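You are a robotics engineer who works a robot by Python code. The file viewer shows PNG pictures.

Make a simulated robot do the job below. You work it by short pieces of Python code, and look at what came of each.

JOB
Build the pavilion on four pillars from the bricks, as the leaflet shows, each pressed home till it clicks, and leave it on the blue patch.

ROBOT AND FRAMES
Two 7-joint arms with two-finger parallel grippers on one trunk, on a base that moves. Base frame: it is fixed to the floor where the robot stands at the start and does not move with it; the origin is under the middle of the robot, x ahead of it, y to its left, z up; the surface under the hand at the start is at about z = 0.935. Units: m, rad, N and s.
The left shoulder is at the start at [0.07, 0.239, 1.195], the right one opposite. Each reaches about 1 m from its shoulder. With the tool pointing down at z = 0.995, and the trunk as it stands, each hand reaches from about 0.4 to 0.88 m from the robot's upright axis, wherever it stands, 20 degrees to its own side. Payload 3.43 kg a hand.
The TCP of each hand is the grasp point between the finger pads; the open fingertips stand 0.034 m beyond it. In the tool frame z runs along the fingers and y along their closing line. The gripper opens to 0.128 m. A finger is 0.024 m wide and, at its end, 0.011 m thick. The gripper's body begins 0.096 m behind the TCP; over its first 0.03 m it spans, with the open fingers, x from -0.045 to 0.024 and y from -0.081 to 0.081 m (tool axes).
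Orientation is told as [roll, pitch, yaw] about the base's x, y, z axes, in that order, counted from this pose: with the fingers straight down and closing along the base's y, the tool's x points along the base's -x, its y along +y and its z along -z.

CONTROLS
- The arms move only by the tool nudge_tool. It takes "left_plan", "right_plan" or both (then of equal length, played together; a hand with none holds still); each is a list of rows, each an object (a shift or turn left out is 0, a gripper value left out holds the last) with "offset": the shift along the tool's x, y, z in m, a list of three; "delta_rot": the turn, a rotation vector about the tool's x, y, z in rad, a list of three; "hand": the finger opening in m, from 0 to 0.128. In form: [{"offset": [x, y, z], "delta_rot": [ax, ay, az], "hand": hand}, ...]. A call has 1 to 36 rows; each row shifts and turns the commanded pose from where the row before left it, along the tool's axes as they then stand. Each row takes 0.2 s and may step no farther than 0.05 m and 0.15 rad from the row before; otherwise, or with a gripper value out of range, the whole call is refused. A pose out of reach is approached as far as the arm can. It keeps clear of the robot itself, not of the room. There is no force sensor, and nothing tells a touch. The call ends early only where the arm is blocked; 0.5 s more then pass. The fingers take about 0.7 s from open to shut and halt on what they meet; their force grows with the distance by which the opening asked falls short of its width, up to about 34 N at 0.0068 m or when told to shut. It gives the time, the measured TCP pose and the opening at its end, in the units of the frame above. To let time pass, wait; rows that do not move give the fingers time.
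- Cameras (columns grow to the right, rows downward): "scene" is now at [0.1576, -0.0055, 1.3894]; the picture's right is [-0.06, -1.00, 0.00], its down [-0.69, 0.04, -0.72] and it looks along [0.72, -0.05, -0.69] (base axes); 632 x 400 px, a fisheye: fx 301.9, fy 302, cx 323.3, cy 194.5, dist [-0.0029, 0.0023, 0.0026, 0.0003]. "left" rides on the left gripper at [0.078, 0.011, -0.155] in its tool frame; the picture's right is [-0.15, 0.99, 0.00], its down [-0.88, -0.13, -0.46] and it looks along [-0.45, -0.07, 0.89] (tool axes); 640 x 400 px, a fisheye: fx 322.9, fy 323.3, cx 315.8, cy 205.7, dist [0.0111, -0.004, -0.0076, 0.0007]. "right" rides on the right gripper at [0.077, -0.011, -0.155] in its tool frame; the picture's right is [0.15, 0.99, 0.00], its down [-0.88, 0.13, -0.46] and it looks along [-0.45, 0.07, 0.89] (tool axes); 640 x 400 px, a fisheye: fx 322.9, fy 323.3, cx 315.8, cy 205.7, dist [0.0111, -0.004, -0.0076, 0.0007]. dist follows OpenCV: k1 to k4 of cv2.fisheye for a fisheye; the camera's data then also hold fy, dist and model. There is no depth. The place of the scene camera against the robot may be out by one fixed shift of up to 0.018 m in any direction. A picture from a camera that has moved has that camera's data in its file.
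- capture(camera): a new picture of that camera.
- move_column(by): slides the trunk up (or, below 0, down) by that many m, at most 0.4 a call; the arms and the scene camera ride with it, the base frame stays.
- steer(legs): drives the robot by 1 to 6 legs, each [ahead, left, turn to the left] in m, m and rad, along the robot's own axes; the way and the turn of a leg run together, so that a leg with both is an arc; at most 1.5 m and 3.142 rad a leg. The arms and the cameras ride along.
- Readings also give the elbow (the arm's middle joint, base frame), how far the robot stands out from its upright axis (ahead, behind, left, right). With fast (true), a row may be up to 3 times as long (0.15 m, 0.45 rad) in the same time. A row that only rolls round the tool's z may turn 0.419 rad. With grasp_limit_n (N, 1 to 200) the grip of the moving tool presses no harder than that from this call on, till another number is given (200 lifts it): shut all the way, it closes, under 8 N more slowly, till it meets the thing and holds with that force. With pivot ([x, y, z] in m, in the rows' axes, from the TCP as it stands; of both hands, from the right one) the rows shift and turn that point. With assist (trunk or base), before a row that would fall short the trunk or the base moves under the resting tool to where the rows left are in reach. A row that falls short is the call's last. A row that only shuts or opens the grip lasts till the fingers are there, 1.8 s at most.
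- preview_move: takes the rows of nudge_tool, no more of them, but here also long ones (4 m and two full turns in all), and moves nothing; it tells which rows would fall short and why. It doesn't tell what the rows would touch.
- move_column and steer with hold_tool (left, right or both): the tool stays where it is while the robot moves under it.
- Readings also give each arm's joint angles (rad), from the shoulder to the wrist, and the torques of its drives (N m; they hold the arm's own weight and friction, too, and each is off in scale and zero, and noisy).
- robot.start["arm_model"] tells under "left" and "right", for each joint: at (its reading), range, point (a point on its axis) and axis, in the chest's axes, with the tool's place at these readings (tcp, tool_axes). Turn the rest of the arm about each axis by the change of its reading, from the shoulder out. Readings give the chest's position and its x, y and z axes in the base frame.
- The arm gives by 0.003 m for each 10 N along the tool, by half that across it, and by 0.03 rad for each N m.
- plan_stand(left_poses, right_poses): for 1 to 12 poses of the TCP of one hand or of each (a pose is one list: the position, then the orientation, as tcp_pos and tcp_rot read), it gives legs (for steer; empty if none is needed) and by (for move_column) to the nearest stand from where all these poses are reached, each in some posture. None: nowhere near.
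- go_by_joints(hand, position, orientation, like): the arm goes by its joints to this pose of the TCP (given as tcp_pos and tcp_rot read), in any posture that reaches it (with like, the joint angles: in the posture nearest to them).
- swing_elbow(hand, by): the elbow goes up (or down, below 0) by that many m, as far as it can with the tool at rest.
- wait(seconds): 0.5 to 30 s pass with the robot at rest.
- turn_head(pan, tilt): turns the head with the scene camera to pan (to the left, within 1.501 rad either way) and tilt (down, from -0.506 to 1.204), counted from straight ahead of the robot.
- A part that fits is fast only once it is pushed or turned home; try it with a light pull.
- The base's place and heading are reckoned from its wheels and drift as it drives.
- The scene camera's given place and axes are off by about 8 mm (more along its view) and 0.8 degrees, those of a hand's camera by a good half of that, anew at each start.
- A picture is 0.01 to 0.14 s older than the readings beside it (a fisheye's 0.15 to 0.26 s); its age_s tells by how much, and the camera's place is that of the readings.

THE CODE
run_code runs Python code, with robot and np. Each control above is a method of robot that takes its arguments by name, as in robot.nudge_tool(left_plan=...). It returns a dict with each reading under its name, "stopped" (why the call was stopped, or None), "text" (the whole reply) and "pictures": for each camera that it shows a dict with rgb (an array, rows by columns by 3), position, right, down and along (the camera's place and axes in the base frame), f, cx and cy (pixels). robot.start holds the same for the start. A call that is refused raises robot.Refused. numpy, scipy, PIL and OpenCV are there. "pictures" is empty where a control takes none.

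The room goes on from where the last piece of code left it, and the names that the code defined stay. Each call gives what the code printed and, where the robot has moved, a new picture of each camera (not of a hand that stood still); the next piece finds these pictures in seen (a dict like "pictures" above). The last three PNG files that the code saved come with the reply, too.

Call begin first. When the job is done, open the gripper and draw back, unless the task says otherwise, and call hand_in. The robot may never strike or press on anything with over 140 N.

Request:
begin()

```text
The code runs in /workdir/runs/start0.
t: 0.0
left_tcp_pos: [0.4376, 0.2868, 1.2782]
left_tcp_rot: [-0.001, 0.003, 0.0]
left_grip_width: 0.1281
left_joint angles: [2.281, 0.922, -1.55, 1.963, 2.218, -1.92, 1.166]
left_joint torques: [18.54, -7.76, 7.72, -5.56, -0.01, 0.0, 0.24]
left_elbow: [0.2871, 0.5612, 1.3843]
right_tcp_pos: [0.5104, -0.1123, 1.2111]
right_tcp_rot: [-0.001, 0.001, -0.003]
right_grip_width: 0.128
right_joint angles: [2.122, 0.532, -1.602, 1.843, -1.049, 1.679, -1.808]
right_joint torques: [22.27, -4.2, 10.73, -4.68, 0.1, -0.09, 0.35]
right_elbow: [0.3987, -0.4301, 1.3931]
trunk travel left (down, up): [-0.675, 0.265]
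robot x, y, heading: [-0.0044, 0.0019, 0.001]
stands out: [0.558, 0.299, 0.634, 0.494]
chest position: [0.0046, -0.0, 1.1959]
chest axes: [[1.0, 0.0, -0.0036], [0.0, 1.0, -0.0007], [0.0036, 0.0007, 1.0]]
head pan, tilt: [-0.063, 0.764]
at 0 s; pictures: scene, right, left
```

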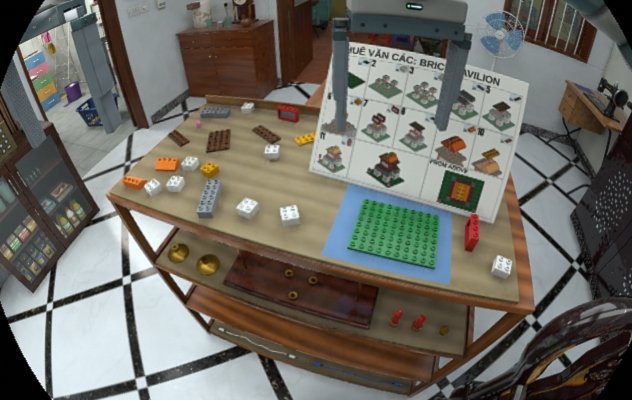

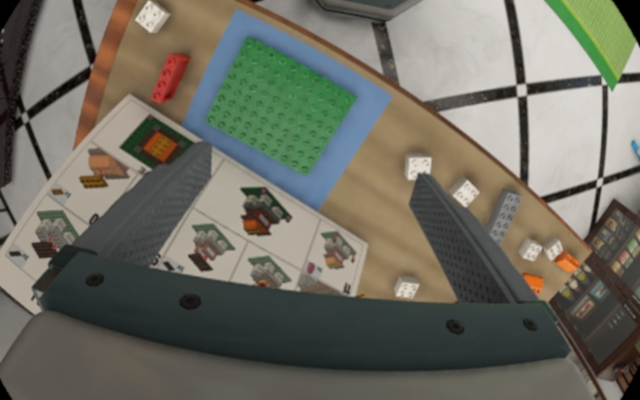

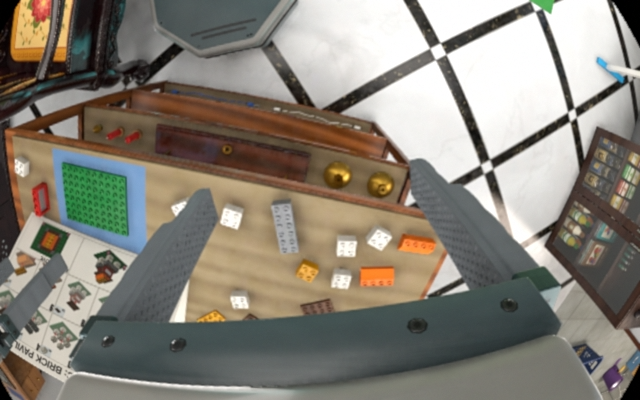

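```python
import os, json
from PIL import Image
print(os.getcwd(), os.listdir('.'))
s=robot.start
for k,v in s.items():
    if k!='pictures': print(k, v)
for c,p in s['pictures'].items():
    print(c,{k:(v if k!='rgb' else v.shape) for k,v in p.items()})
im=Image.fromarray(s['pictures']['scene']['rgb'])
im.crop((300,30,540,240)).resize((1200,1050),Image.LANCZOS).save('a.png')
im.crop((100,80,340,240)).resize((1200,800),Image.LANCZOS).save('b.png')
```

```text
/workdir/runs/start0 ['now.json', '.link', '.new', '.mark', '.shown', 'printed.txt', 'pics']
stopped None
text t: 0.0
left_tcp_pos: [0.4376, 0.2868, 1.2782]
left_tcp_rot: [-0.001, 0.003, 0.0]
left_grip_width: 0.1281
left_joint angles: [2.281, 0.922, -1.55, 1.963, 2.218, -1.92, 1.166]
left_joint torques: [18.54, -7.76, 7.72, -5.56, -0.01, 0.0, 0.24]
left_elbow: [0.2871, 0.5612, 1.3843]
right_tcp_pos: [0.5104, -0.1123, 1.2111]
right_tcp_rot: [-0.001, 0.001, -0.003]
right_grip_width: 0.128
right_joint angles: [2.122, 0.532, -1.602, 1.843, -1.049, 1.679, -1.808]
right_joint torques: [22.27, -4.2, 10.73, -4.68, 0.1, -0.09, 0.35]
right_elbow: [0.3987, -0.4301, 1.3931]
trunk travel left (down, up): [-0.675, 0.265]
robot x, y, heading: [-0.0044, 0.0019, 0.001]
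stands out: [0.558, 0.299, 0.634, 0.494]
chest position: [0.0046, -0.0, 1.1959]
chest axes: [[1.0, 0.0, -0.0036], [0.0, 1.0, -0.0007], [0.0036, 0.0007, 1.0]]
head pan, tilt: [-0.063, 0.764]
t 0.0
left_tcp_pos [0.4376, 0.2868, 1.2782]
left_tcp_rot [-0.001, 0.003, 0.0]
left_grip_width 0.1281
left_joint angles [2.281, 0.922, -1.55, 1.963, 2.218, -1.92, 1.166]
left_joint torques [18.54, -7.76, 7.72, -5.56, -0.01, 0.0, 0.24]
left_elbow [0.2871, 0.5612, 1.3843]
right_tcp_pos [0.5104, -0.1123, 1.2111]
right_tcp_rot [-0.001, 0.001, -0.003]
right_grip_width 0.128
right_joint angles [2.122, 0.532, -1.602, 1.843, -1.049, 1.679, -1.808]
right_joint torques [22.27, -4.2, 10.73, -4.68, 0.1, -0.09, 0.35]
right_elbow [0.3987, -0.4301, 1.3931]
trunk travel left (down, up) [-0.675, 0.265]
robot x, y, heading [-0.0044, 0.0019, 0.001]
stands out [0.558, 0.299, 0.634, 0.494]
chest position [0.0046, -0.0, 1.1959]
chest axes [[1.0, 0.0, -0.0036], [0.0, 1.0, -0.0007], [0.0036, 0.0007, 1.0]]
head pan, tilt [-0.063, 0.764]
arm_model {'left': {'at': [2.28149, 0.92118, -1.55055, 1.96332, 2.21919, -1.91969, 1.16571], 'range': [[-1.15192, 2.96706], [-0.40143, 2.56563], [-2.56563, 2.56563], [0.03491, 2.51327], [-2.86234, 2.86234], [-2.00713, 2.00713], [-3.00197, 3.00197]], 'point': [[0.0657, 0.1625, 0.0007], [0.0657, 0.2386, 0.0008], [0.1244, 0.3409, 0.0518], [0.2807, 0.5599, 0.1883], [0.3415, 0.4833, 0.244], [0.4259, 0.2856, 0.3226], [0.4263, 0.2856, 0.2676]], 'axis': [[0.0, -1.0, -0.0007], [-0.655, -0.0005, 0.7556], [-0.4571, -0.796, -0.3968], [0.6671, -0.0117, -0.7449], [-0.3687, 0.8637, -0.3438], [-0.9188, -0.3946, -0.0059], [-0.0063, -0.0005, 1.0]], 'slides': [False, False, False, False, False, False, False], 'tcp': [0.4274, 0.2857, 0.0866], 'tool_axes': [[-1.0, -0.0005, -0.0063], [-0.0005, 1.0,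 0.0005], [0.0063, 0.0005, -1.0]]}, 'right': {'at': [2.1218, 0.53215, -1.60291, 1.84254, -1.04824, 1.67848, -1.80886], 'range': [[-1.15192, 2.96706], [-0.40143, 2.56563], [-2.56563, 2.56563], [0.03491, 2.51327], [-2.86234, 2.86234], [-2.00713, 2.00713], [-3.00197, 3.00197]], 'point': [[0.0657, -0.1641, 0.0005], [0.0657, -0.2403, 0.0004], [0.1598, -0.3055, 0.0587], [0.3941, -0.4296, 0.2025], [0.4464, -0.334, 0.2307], [0.5002, -0.113, 0.2559], [0.5005, -0.1129, 0.2009]], 'axis': [[0.0, -1.0, -0.0007], [0.5266, 0.0006, -0.8501], [0.7326, -0.5077, 0.4535], [-0.5125, 0.027, 0.8582], [0.2349, 0.9658, 0.1099], [-0.9715, 0.237, -0.0061], [0.0065, 0.0009, -1.0]], 'slides': [False, False, False, False, False, False, False], 'tcp': [0.5017, -0.1128, 0.0199], 'tool_axes': [[-1.0, 0.0011, -0.0065], [0.0011, 1.0, 0.0009], [0.0065, 0.0009, -1.0]]}}
scene {'position': array([ 0.1576, -0.0055,  1.3894]), 'right': array([-6.25e-02, -9.98e-01,  9.00e-04]), 'down': array([-0.6937,  0.0428, -0.719 ]), 'along': array([ 0.7175, -0.0456, -0.695 ]), 'f': 301.9, 'cx': 323.3, 'cy': 194.5, 'fy': 302.0, 'dist': array([-0.0029,  0.0023,  0.0026,  0.0003]), 'model': 'fisheye', 'age_s': 0.254, 'rgb': (400, 632, 3)}
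right {'position': array([ 0.4333, -0.122 ,  1.3656]), 'right': array([-0.1451,  0.9894, -0.    ]), 'down': array([0.8816, 0.1293, 0.4538]), 'along': array([ 0.449 ,  0.0658, -0.8911]), 'f': 322.9, 'cx': 315.8, 'cy': 205.7, 'fy': 323.3, 'dist': array([ 0.0111, -0.004 , -0.0076,  0.0007]), 'model': 'fisheye', 'age_s': 0.214, 'rgb': (400, 640, 3)}
left {'position': array([0.3605, 0.2993, 1.4325]), 'right': array([ 0.1471,  0.9891, -0.0019]), 'down': array([ 0.8806, -0.1301,  0.4556]), 'along': array([ 0.4504, -0.0687, -0.8902]), 'f': 322.9, 'cx': 315.8, 'cy': 205.7, 'fy': 323.3, 'dist': array([ 0.0111, -0.004 , -0.0076,  0.0007]), 'model': 'fisheye', 'age_s': 0.243, 'rgb': (400, 640, 3)}
at 0 s; pictures: a.png, b.png
```

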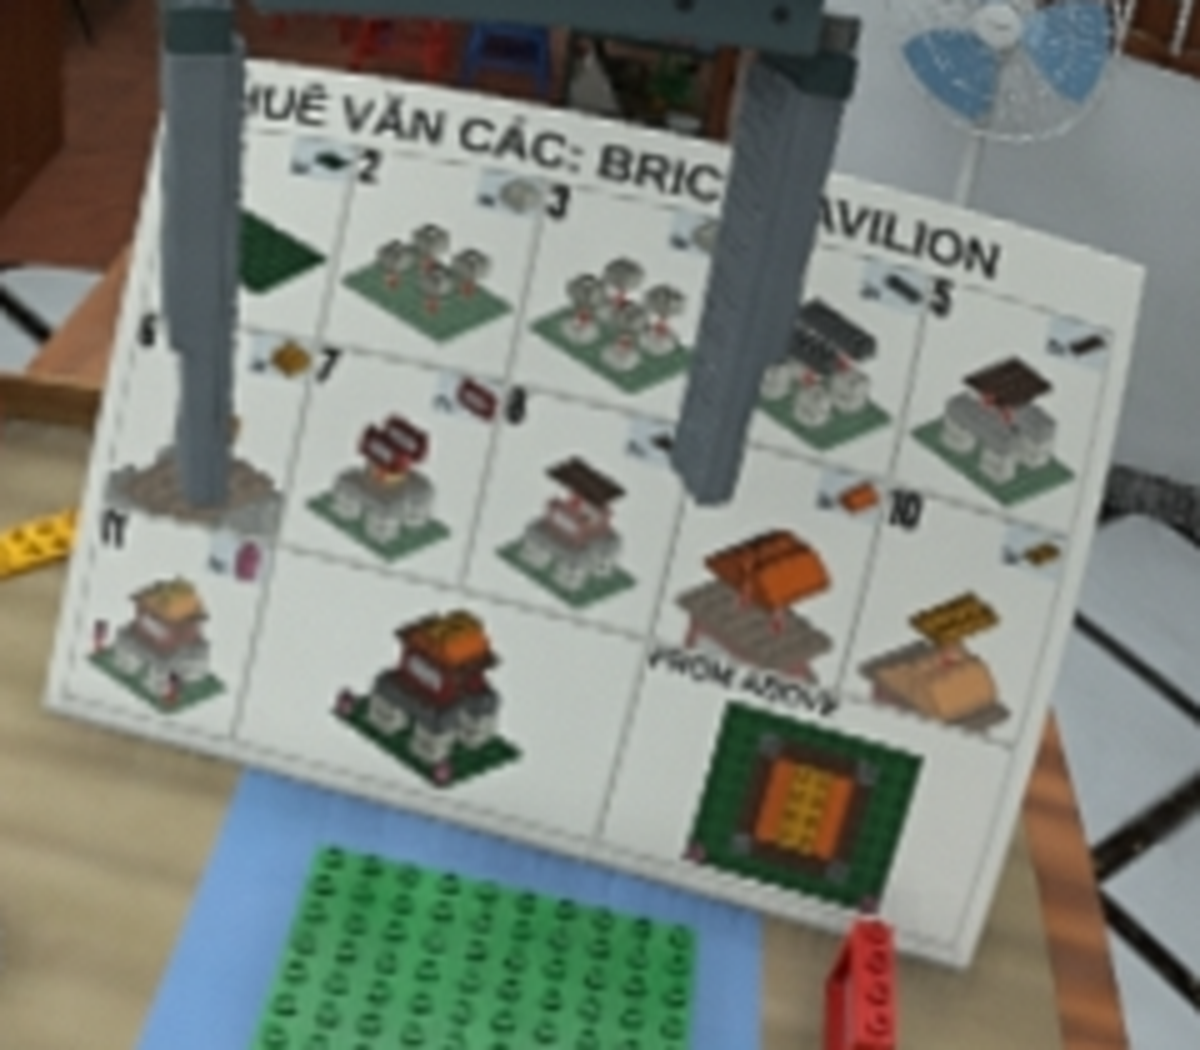

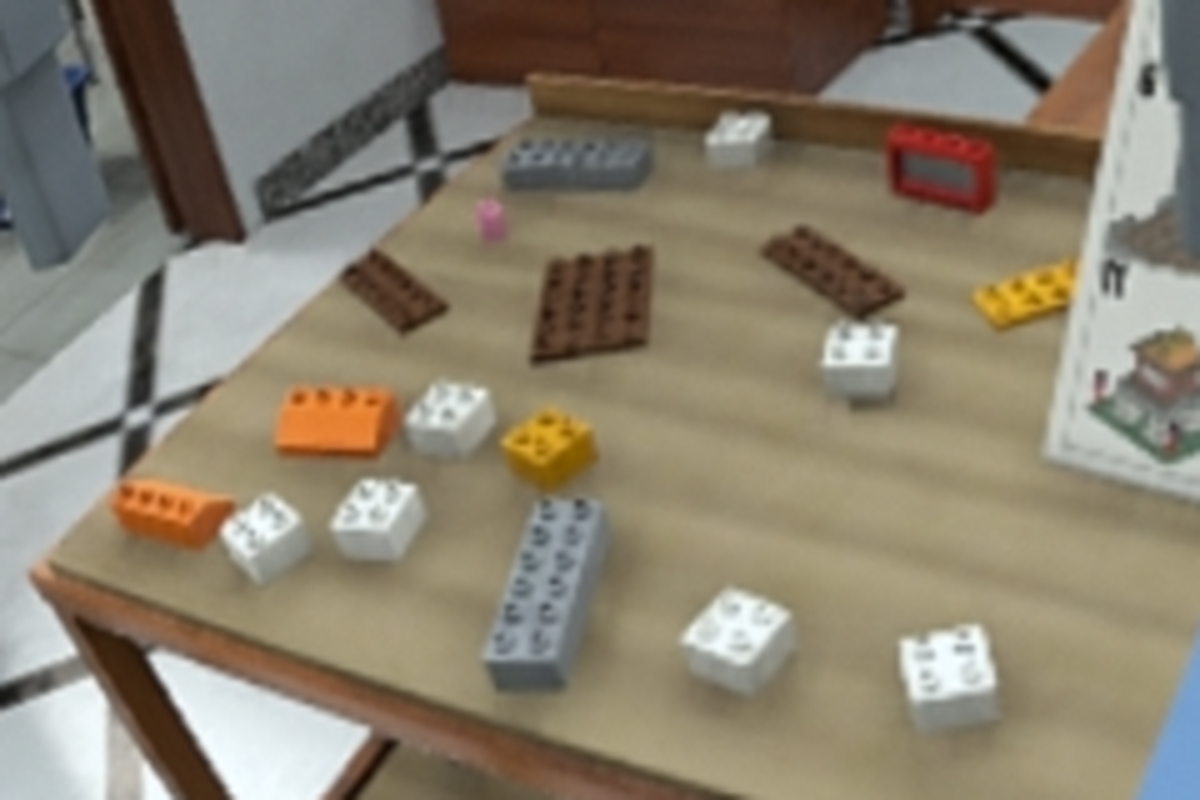

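```python
lib = r'''
import numpy as np, cv2, time, pickle
from PIL import Image, ImageDraw
from scipy.spatial.transform import Rotation as Rot
R0=np.array([[-1,0,0],[0,1,0],[0,0,-1.]])
def rpy2R(rpy): return Rot.from_euler('xyz',rpy).as_matrix()@R0
def R2rpy(R): return Rot.from_matrix(R@R0.T).as_euler('xyz')
def camR(p):
    M=np.array([p['right'],p['down'],p['along']],float).T
    u,s,vt=np.linalg.svd(M); return u@vt
def ray(p,uv):
    uv=np.atleast_2d(np.array(uv,float))
    x=(uv[:,0]-p['cx'])/p['f']; y=(uv[:,1]-p['cy'])/p['fy']
    td=np.hypot(x,y); k=p['dist']; t=td.copy()
    for i in range(10):
        f=t*(1+k[0]*t**2+k[1]*t**4+k[2]*t**6+k[3]*t**8)-td
        d=1+3*k[0]*t**2+5*k[1]*t**4+7*k[2]*t**6+9*k[3]*t**8
        t=t-f/d
    s=np.sin(t)/np.maximum(td,1e-12)
    d=np.stack([x*s,y*s,np.cos(t)],1)
    return d@camR(p).T
def proj(p,P):
    P=np.array(P,float); sh=P.shape; P=P.reshape(-1,3)
    c=(P-p['position'])@camR(p)
    r=np.hypot(c[:,0],c[:,1]); t=np.arctan2(r,c[:,2]); k=p['dist']
    td=t*(1+k[0]*t**2+k[1]*t**4+k[2]*t**6+k[3]*t**8)
    s=td/np.maximum(r,1e-12)
    return np.stack([p['cx']+p['f']*c[:,0]*s,p['cy']+p['fy']*c[:,1]*s],1).reshape(sh[:-1]+(2,))
def onz(p,uv,z):
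    d=ray(p,uv); t=(z-p['position'][2])/d[:,2]
    return p['position']+d*t[:,None]
def tri(obs):
    A=np.zeros((3,3)); b=np.zeros(3)
    for p,uv in obs:
        d=ray(p,uv)[0]; M=np.eye(3)-np.outer(d,d); A+=M; b+=M@p['position']
    X=np.linalg.solve(A,b)
    return X,[np.round(proj(p,X)-np.array(uv),1) for p,uv in obs]
def rect(p,o,ex,ey,w,h,res=0.0005,interp=cv2.INTER_CUBIC):
    # picture of a plane: o = top-left, ex right, ey down
    nx=int(round(w/res)); ny=int(round(h/res))
    X,Y=np.meshgrid(np.arange(nx)*res,np.arange(ny)*res)
    P=np.array(o)+X[...,None]*np.array(ex)+Y[...,None]*np.array(ey)
    uv=proj(p,P).astype(np.float32)
    return cv2.remap(p['rgb'],uv[...,0],uv[...,1],interp)
def top(p,x0,x1,y0,y1,z,res=0.0005):
    # up = +x, left = +y
    return rect(p,[x1,y1,z],[0,-1,0],[-1,0,0],y1-y0,x1-x0,res)
def save(a,n): Image.fromarray(np.ascontiguousarray(a)).save(n)
def zoom(p,box,k,n=None):
    im=Image.fromarray(p['rgb'] if isinstance(p,dict) else p).crop(box); im=im.resize((int(im.width*k),int(im.height*k)),Image.BICUBIC)
    if n: im.save(n)
    return np.array(im)
'''
open('lib.py','w').write(lib); exec(lib)
np.set_printoptions(precision=4,suppress=True,linewidth=160)
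S=robot.start['pictures']
sc=S['scene']; rc=S['right']; lc=S['left']
print('leaflet BL',tri([(sc,(309,171)),(rc,(367,243))]))
print('leaflet BR',tri([(sc,(493,223)),(rc,(130,94))]))
for n,uv in dict(pl1=(364,199),pl2=(439,215),pl3=(435,268),pl4=(348,248),tblNL=(108,194),tblNR=(533,313),tblFL=(207,100),lb=(309,171),lr=(493,223)).items():
    print(n,onz(sc,uv,0.935))
print(tri([(sc,(348,248)),(rc,(357,97)),(lc,(127,177))]))
print(tri([(sc,(435,268)),(rc,(249,37)),(lc,(63,161))]))
save(top(sc,0.3,1.0,-0.45,0.65,0.935,0.001),'a.png')
```

```text
leaflet BL (array([ 0.6952, -0.0047,  0.9479]), [array([-0.8, -0.6]), array([-1.1, -1. ])])
leaflet BR (array([ 0.5052, -0.3849,  0.9461]), [array([-2.7,  0.3]), array([-3.7, -1.2])])
pl1 [[ 0.6075 -0.1216  0.935 ]]
pl2 [[ 0.549 -0.277  0.935]]
pl3 [[ 0.4213 -0.227   0.935 ]]
pl4 [[ 0.4818 -0.072   0.935 ]]
tblNL [[0.6635 0.53   0.935 ]]
tblNR [[ 0.2917 -0.3989  0.935 ]]
tblFL [[1.1485 0.3578 0.935 ]]
lb [[ 0.7085 -0.0066  0.935 ]]
lr [[ 0.5139 -0.4019  0.935 ]]
(array([ 0.4858, -0.0668,  0.9445]), [array([-2.7, -4.6]), array([-5. ,  2.4]), array([-0.4, -6.9])])
(array([ 0.4244, -0.2167,  0.9445]), [array([-4.1, -3.7]), array([-6.3,  1.4]), array([-0.4, -5.4])])
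at 0 s; pictures: a.png
```

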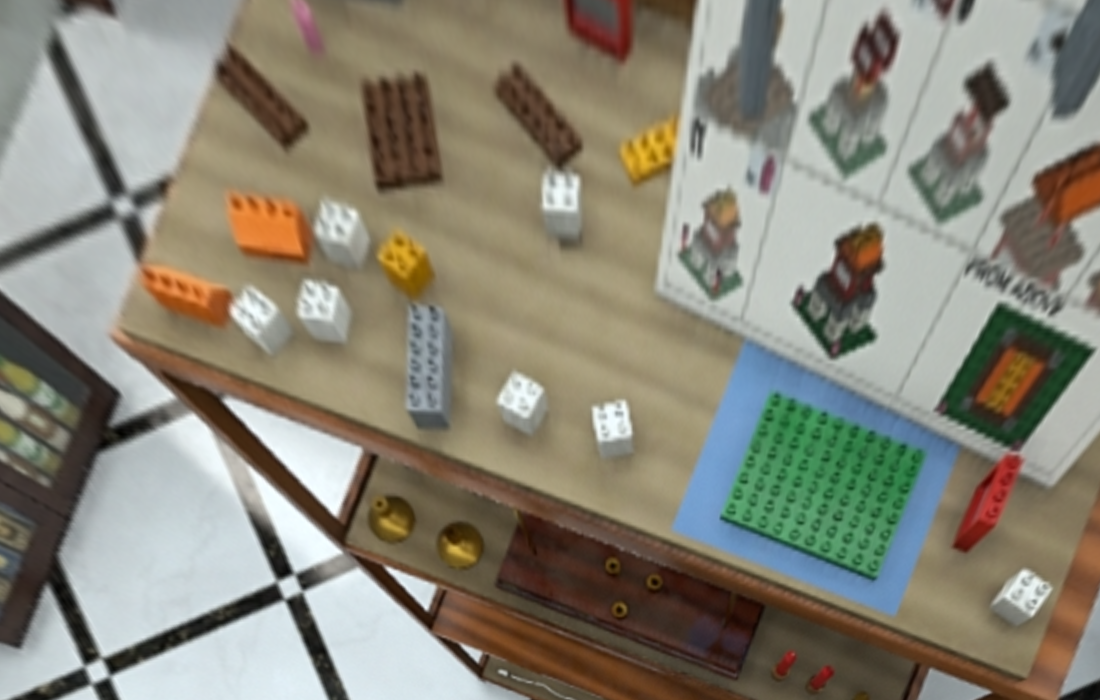

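```python
from scipy.optimize import least_squares
BL=np.array([0.6952,-0.0047,0.9479]); BR=np.array([0.5052,-0.3849,0.9461])
def f(v):
    o=v[:3]; yaw,tilt,w,h=v[3:]
    ex=np.array([np.sin(yaw),-np.cos(yaw),0]); n=np.array([np.cos(yaw),np.sin(yaw),0]); up=n*np.sin(tilt)+np.array([0,0,np.cos(tilt)])
    r=[proj(sc,o)-(309,171),proj(sc,o+ex*w)-(493,223),proj(sc,o+ex*w+up*h)-(529,83),proj(sc,o+up*h)-(334,40),proj(rc,o)-(367,243),proj(rc,o+ex*w)-(130,94)]
    return np.concatenate(r)
r=least_squares(f,[*BL,-0.45,0.3,0.42,0.3]); print(r.x,r.fun)
print(open('now.json').read()[:600]); print(os.listdir('pics'))
```

```text
[ 0.6976 -0.0043  0.9458 -0.4702  0.491   0.425   0.3056] [-1.0176 -0.5721 -3.3332  0.467  -1.2006  0.3646 -0.7092 -0.7834 -1.3701 -0.4448 -2.6592 -1.3564]
{"scene": "pics/001_scene", "right": "pics/001_right", "left": "pics/001_left"}
['001_scene.png', '001_right.png', '000_scene.png', '000_left.json', '001_right.json', '000_left.png', '000_scene.json', '000_right.png', '001_left.png', '001_left.json', '001_scene.json', '000_right.json']
at 0 s; pictures: none, as the robot has not moved
```

```python
lib2=r'''
ST={'r':robot.start}
def upd(r):
    if r is not None and 'left_tcp_pos' in r: ST['r']=r
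    return r
def pose(h):
    r=ST['r']; return np.array(r[h+'_tcp_pos'],float), rpy2R(r[h+'_tcp_rot'])
def rows_between(p0,Ra,p1,Rb,step=0.04,rstep=0.12,hand=None,nmin=1):
    rv=Rot.from_matrix(Ra.T@Rb).as_rotvec()
    n=max(nmin,int(np.ceil(np.linalg.norm(p1-p0)/step-1e-9)),int(np.ceil(np.linalg.norm(rv)/rstep-1e-9)))
    rows=[]; R=Ra.copy(); d=(p1-p0)/n; dR=Rot.from_rotvec(rv/n).as_matrix()
    for i in range(n):
        row={'offset':[float(x) for x in R.T@d],'delta_rot':[float(x) for x in rv/n]}
        if hand is not None: row['hand']=float(hand)
        rows.append(row); R=R@dR
    return rows
def run_rows(h,rows,**kw):
    r=None
    for i in range(0,len(rows),36):
        r=upd(robot.nudge_tool(**{h+'_plan':rows[i:i+36]},**kw))
        if r['stopped']:
            print('STOPPED',r['stopped']); break
    return r
def plan(h,wps,**kw):
    p,R=pose(h); rows=[]
    for q,Q in wps:
        q=np.array(q,float); Q=R if Q is None else Q
        rows+=rows_between(p,R,q,Q,**kw); p,R=q,Q
    return rows
def show(h):
    r=ST['r']; print(h,'t',r['t'],r[h+'_tcp_pos'],r[h+'_tcp_rot'],'w',r[h+'_grip_width'],'q',r[h+'_joint angles'],'elb',r[h+'_elbow'],'chest',r['chest position'])
def cap(c):
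    r=upd(robot.capture(camera=c)); p=r['pictures'][c]
    if c!='scene':
        p['tcp'],p['R']=pose(c); p['w']=ST['r'][c+'_grip_width']
    return p
def Rz(a): return Rot.from_euler('z',a).as_matrix()
'''
open('lib2.py','w').write(lib2); exec(lib2)
LO=np.array([0.6976,-0.0043,0.9458]); yaw,tilt=-0.4702,0.491
Lex=np.array([np.sin(yaw),-np.cos(yaw),0]); Ln=np.array([np.cos(yaw),np.sin(yaw),0]); Lup=Ln*np.sin(tilt)+np.array([0,0,np.cos(tilt)])
Lnorm=-Ln*np.cos(tilt)+np.array([0,0,np.sin(tilt)])
Rv=rpy2R([0,-0.7,yaw]); print(Rv[:,2])
C=LO+Lex*0.2125+Lup*0.17
cam=C+0.30*Lnorm
tcp=cam-Rv@np.array([0.077,-0.011,-0.155]); print(tcp, (tcp+Rv[:,2]*0.034-LO)@Lnorm)
rows=plan('right',[(tcp,Rv)])
print(robot.preview_move(right_plan=rows)['text'])
```

```text
[ 0.5743 -0.2919 -0.7648]
[ 0.5834 -0.1723  1.1682] 0.09592179776002464
every row is in reach
at 0 s; pictures: scene
```

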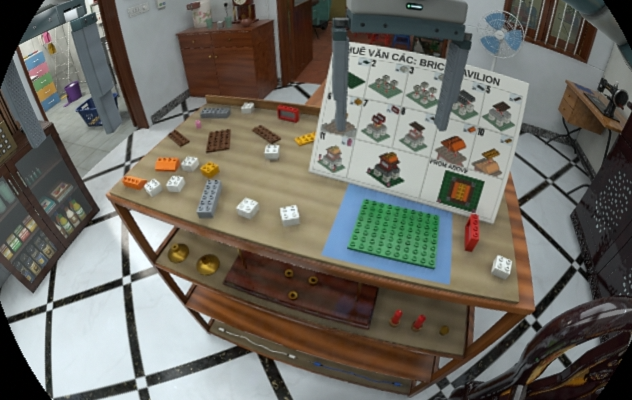

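```python
r=run_rows('right',rows); show('right')
p=cap('right')
save(rect(p,LO+Lup*0.3156-Lex*0.01,Lex,-Lup,0.445,0.3256,0.0003),'a.png')
LP=[p]
```

```text
right t 2.8 [0.5816, -0.1715, 1.1677] [0.001, -0.701, -0.467] w 0.128 q [2.185, 0.539, -1.838, 2.164, -1.737, 1.648, -1.126] elb [0.3883, -0.4343, 1.4088] chest [0.0045, -0.0, 1.1958]
at 3 s; pictures: scene, right, a.png
```

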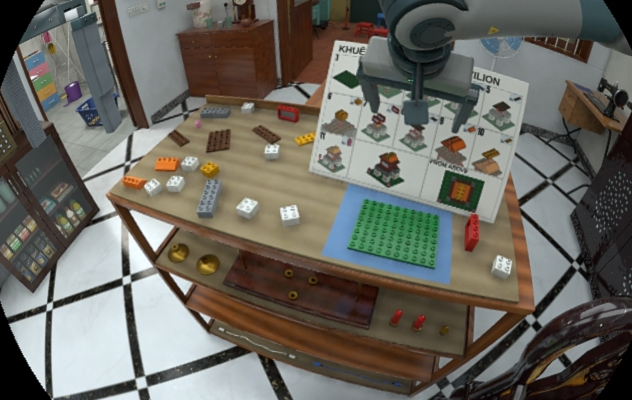

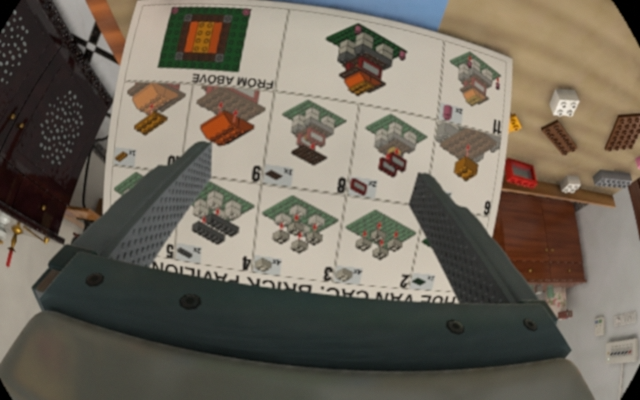

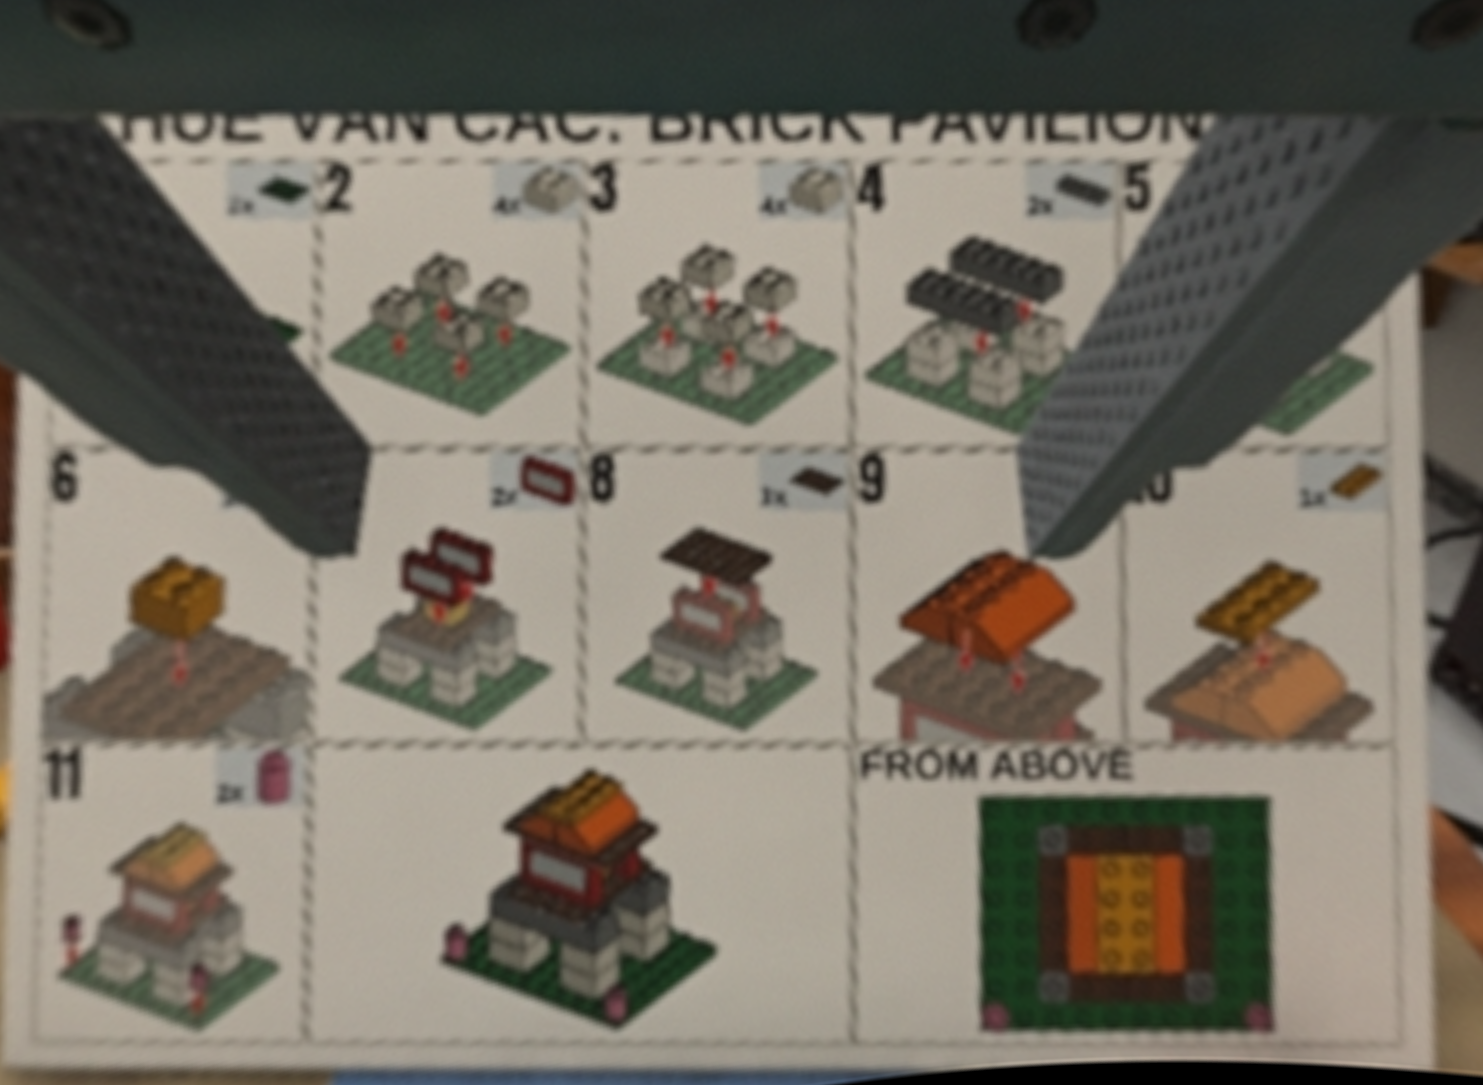

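```python
def viewL(u,v,d=0.25,Rv=Rv):
    C=LO+Lex*u+Lup*v
    cam=C+d*Lnorm
    tcp=cam-Rv@np.array([0.077,-0.011,-0.155])
    rows=plan('right',[(tcp,Rv)])
    t=robot.preview_move(right_plan=rows)['text']
    if 'every row' not in t: print(t); return None
    run_rows('right',rows); show('right'); robot.wait(seconds=0.5)
    p=cap('right'); LP.append(p); return p
def rl(p,u0,u1,v0,v1,res=0.00018):
    a=rect(p,LO+Lup*v1+Lex*u0,Lex,-Lup,u1-u0,v1-v0,res)
    return np.clip(a.astype(float)*1.35,0,255).astype(np.uint8)
p=viewL(0.33,0.235); save(rl(p,0.2,0.43,0.08,0.28),'a.png')
p=viewL(0.21,0.235); save(rl(p,0.09,0.33,0.08,0.28),'b.png')
p=viewL(0.09,0.235); save(rl(p,-0.01,0.22,0.08,0.28),'c.png')
```

```text
right t 4.4 [0.5979, -0.3117, 1.1985] [0.002, -0.698, -0.475] w 0.128 q [2.258, 0.867, -1.881, 2.143, -1.784, 1.607, -1.47] elb [0.3091, -0.5434, 1.3808] chest [0.0044, -0.0003, 1.1962]
right t 6.4 [0.6504, -0.2029, 1.2063] [0.001, -0.703, -0.469] w 0.128 q [2.194, 0.576, -1.85, 1.941, -1.756, 1.599, -1.379] elb [0.3797, -0.4482, 1.4055] chest [0.0047, 0.0013, 1.1945]
right t 8.1 [0.7059, -0.0994, 1.2021] [-0.003, -0.7, -0.469] w 0.128 q [2.124, 0.309, -1.838, 1.653, -1.745, 1.578, -1.391] elb [0.432, -0.341, 1.4068] chest [0.0039, 0.0012, 1.1938]
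at 9 s; pictures: scene, right, a.png, b.png, c.png
```

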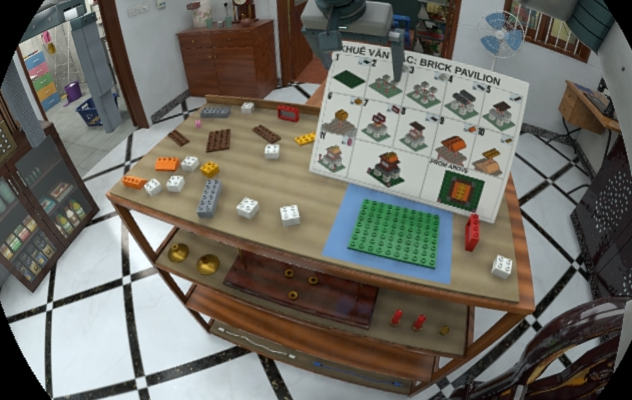

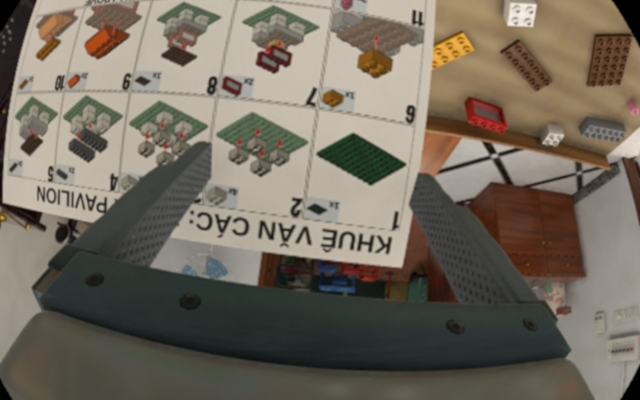

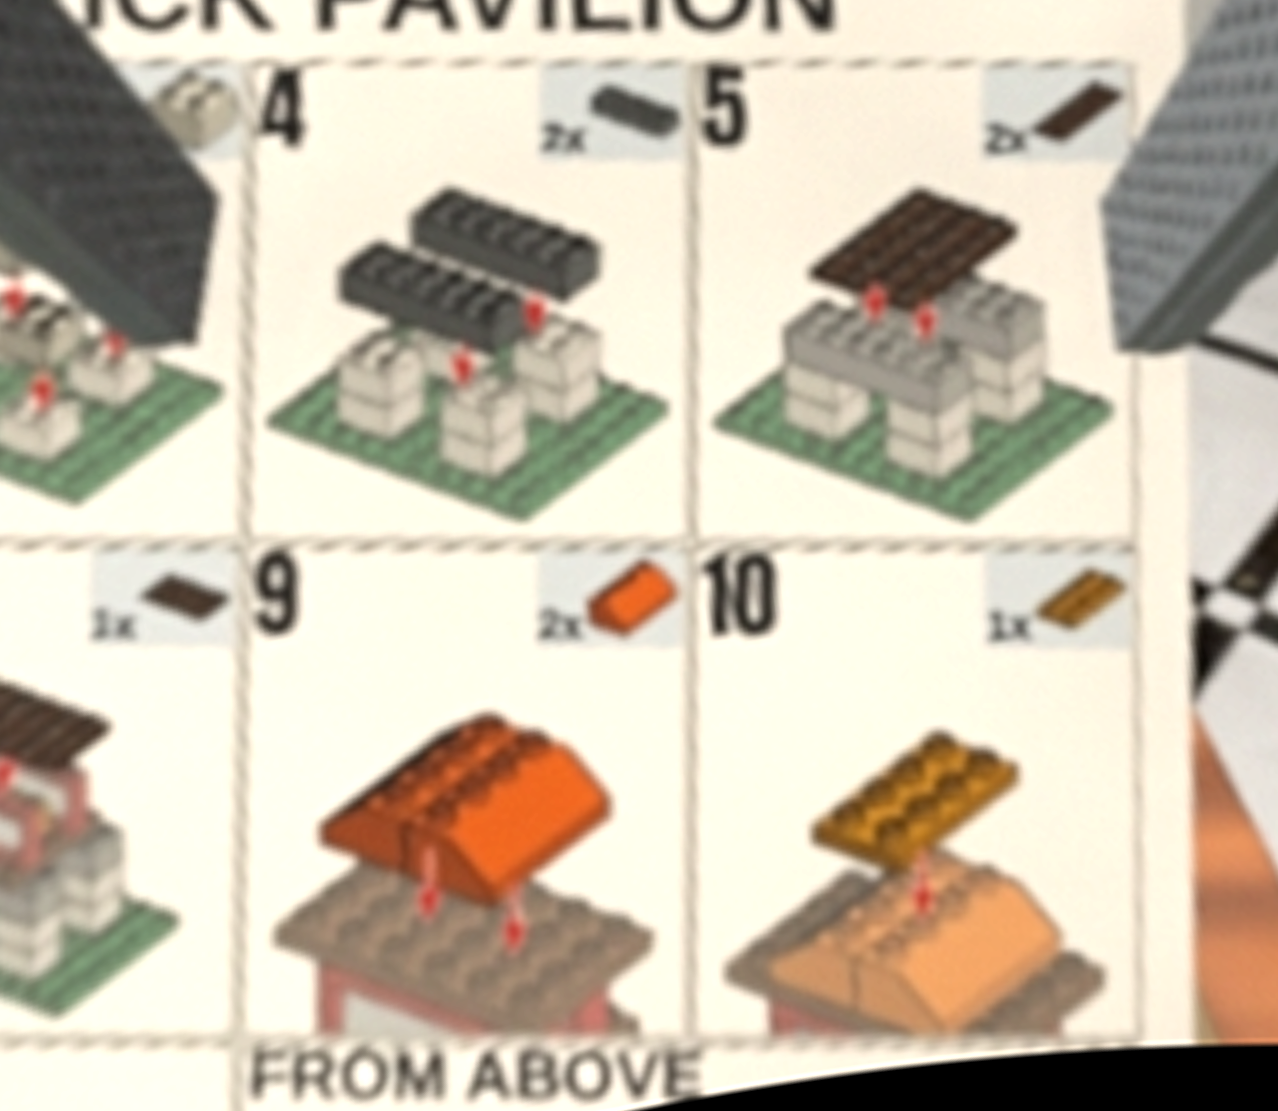

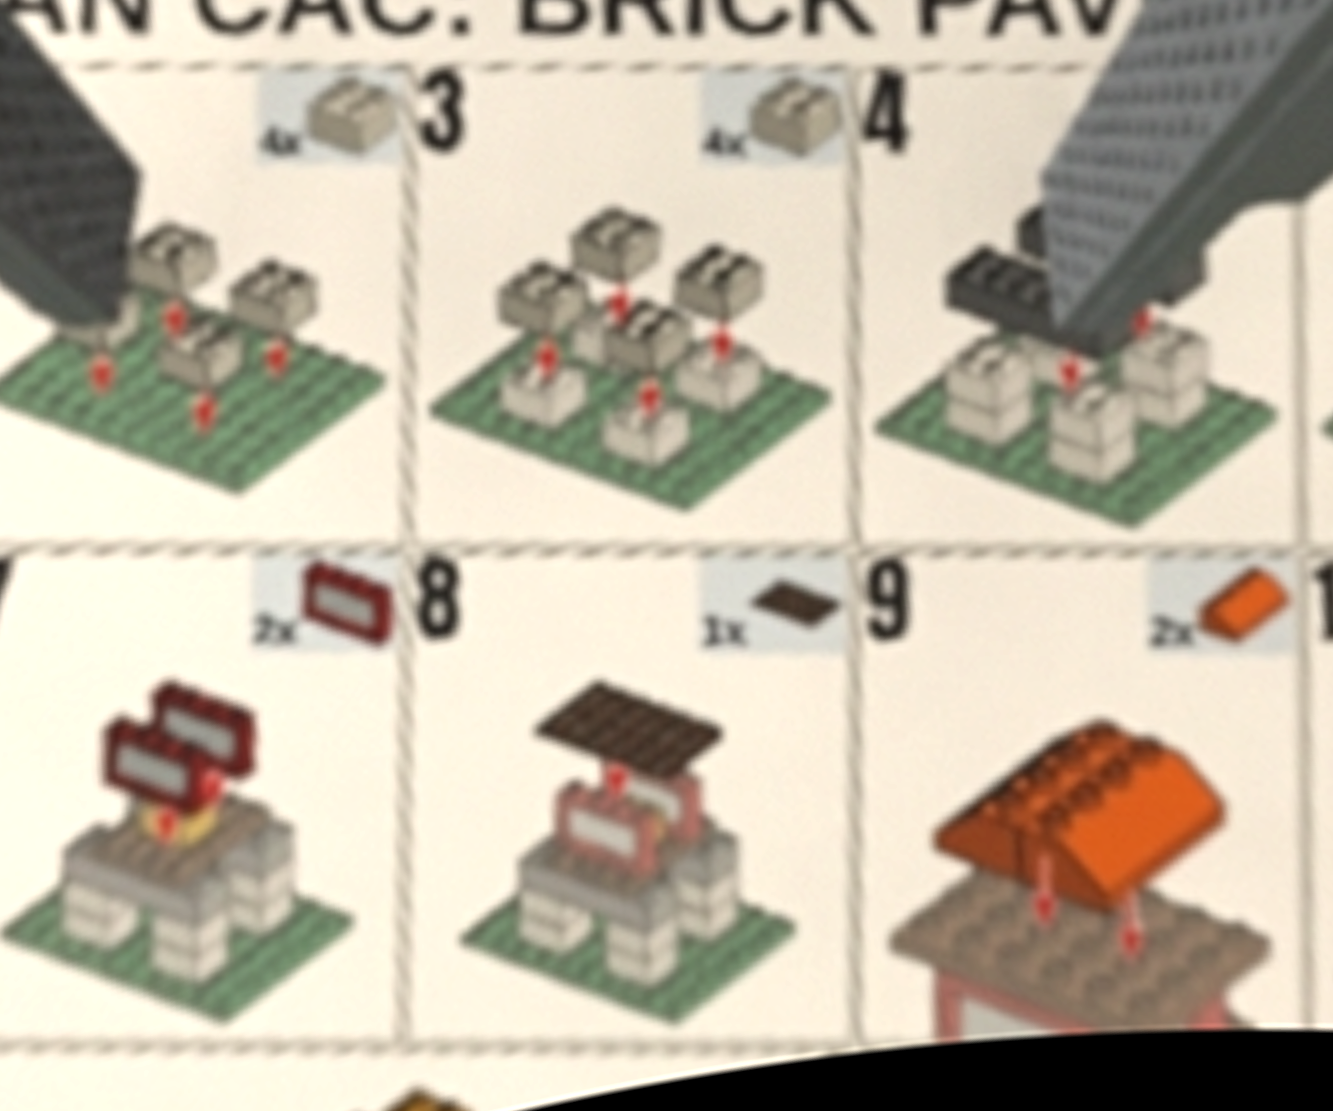

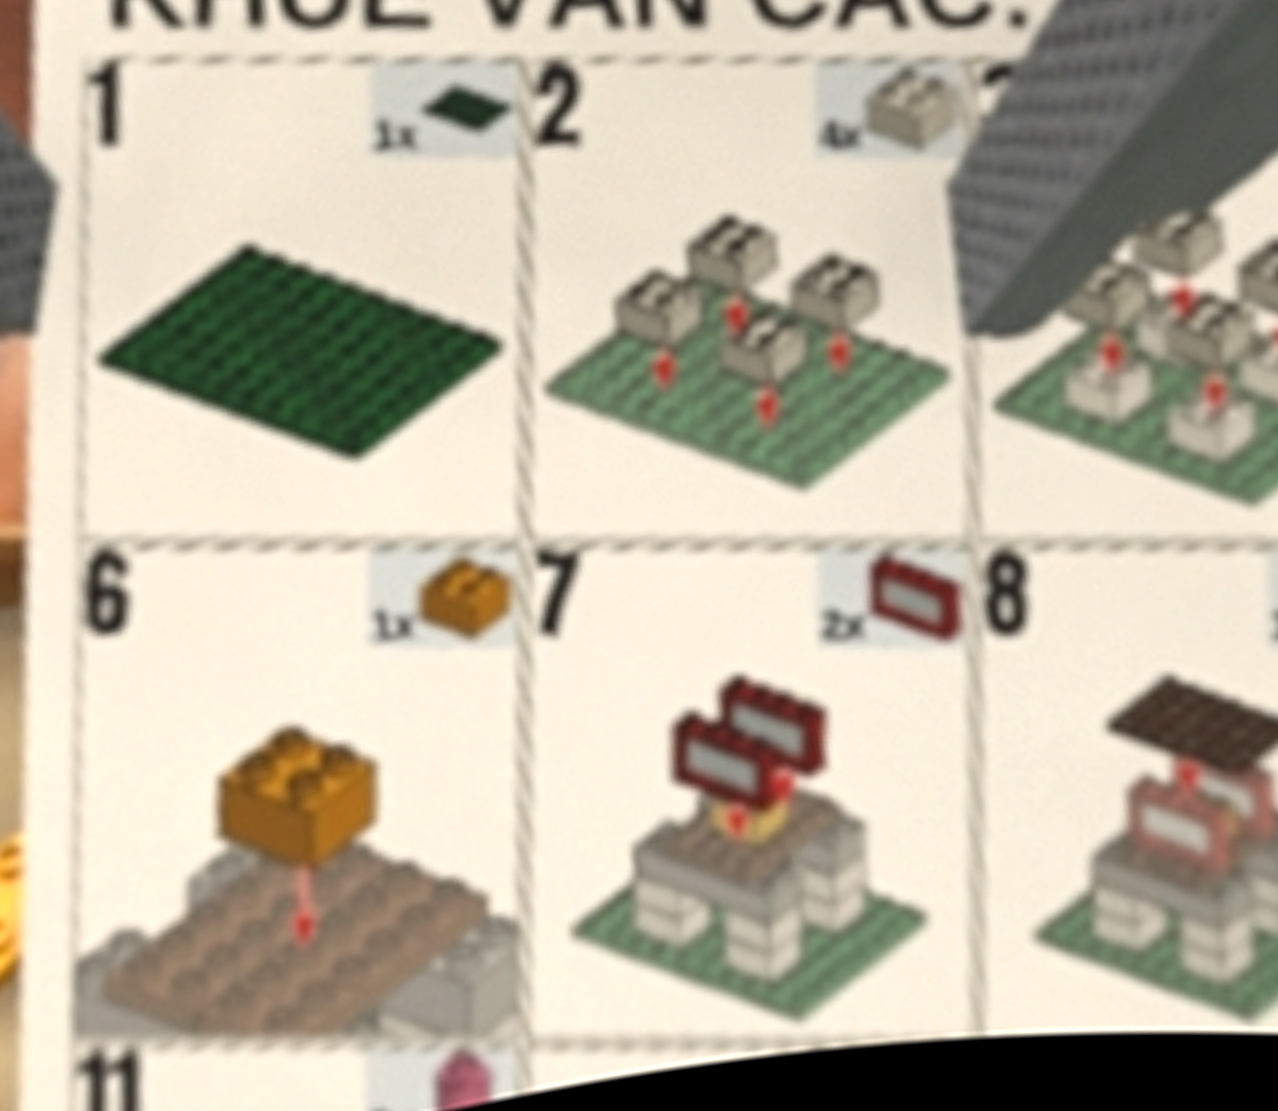

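```python
p=viewL(0.1,0.13,0.25); save(rl(p,0.0,0.2,-0.005,0.11,0.00015),'a.png')
p=viewL(0.2,0.13,0.25); save(rl(p,0.09,0.27,-0.005,0.19,0.00015),'b.png')
p=viewL(0.33,0.13,0.25); save(rl(p,0.25,0.42,-0.005,0.19,0.00015),'c.png')
```

```text
right t 9.8 [0.6579, -0.0793, 1.1096] [-0.001, -0.703, -0.468] w 0.128 q [2.042, 0.291, -1.897, 1.878, -1.834, 1.567, -1.117] elb [0.449, -0.3311, 1.3758] chest [0.0042, 0.0017, 1.1943]
right t 11.6 [0.6108, -0.1742, 1.1075] [-0.001, -0.7, -0.469] w 0.128 q [2.086, 0.524, -1.92, 2.14, -1.869, 1.585, -1.093] elb [0.4121, -0.4281, 1.3775] chest [0.0043, 0.0015, 1.1943]
right t 13.6 [0.5526, -0.289, 1.1101] [0.001, -0.7, -0.467] w 0.128 q [2.185, 0.852, -1.983, 2.377, -1.909, 1.585, -1.194] elb [0.3262, -0.5417, 1.3589] chest [0.0046, 0.0007, 1.1919]
at 14 s; pictures: scene, right, a.png, b.png, c.png
```

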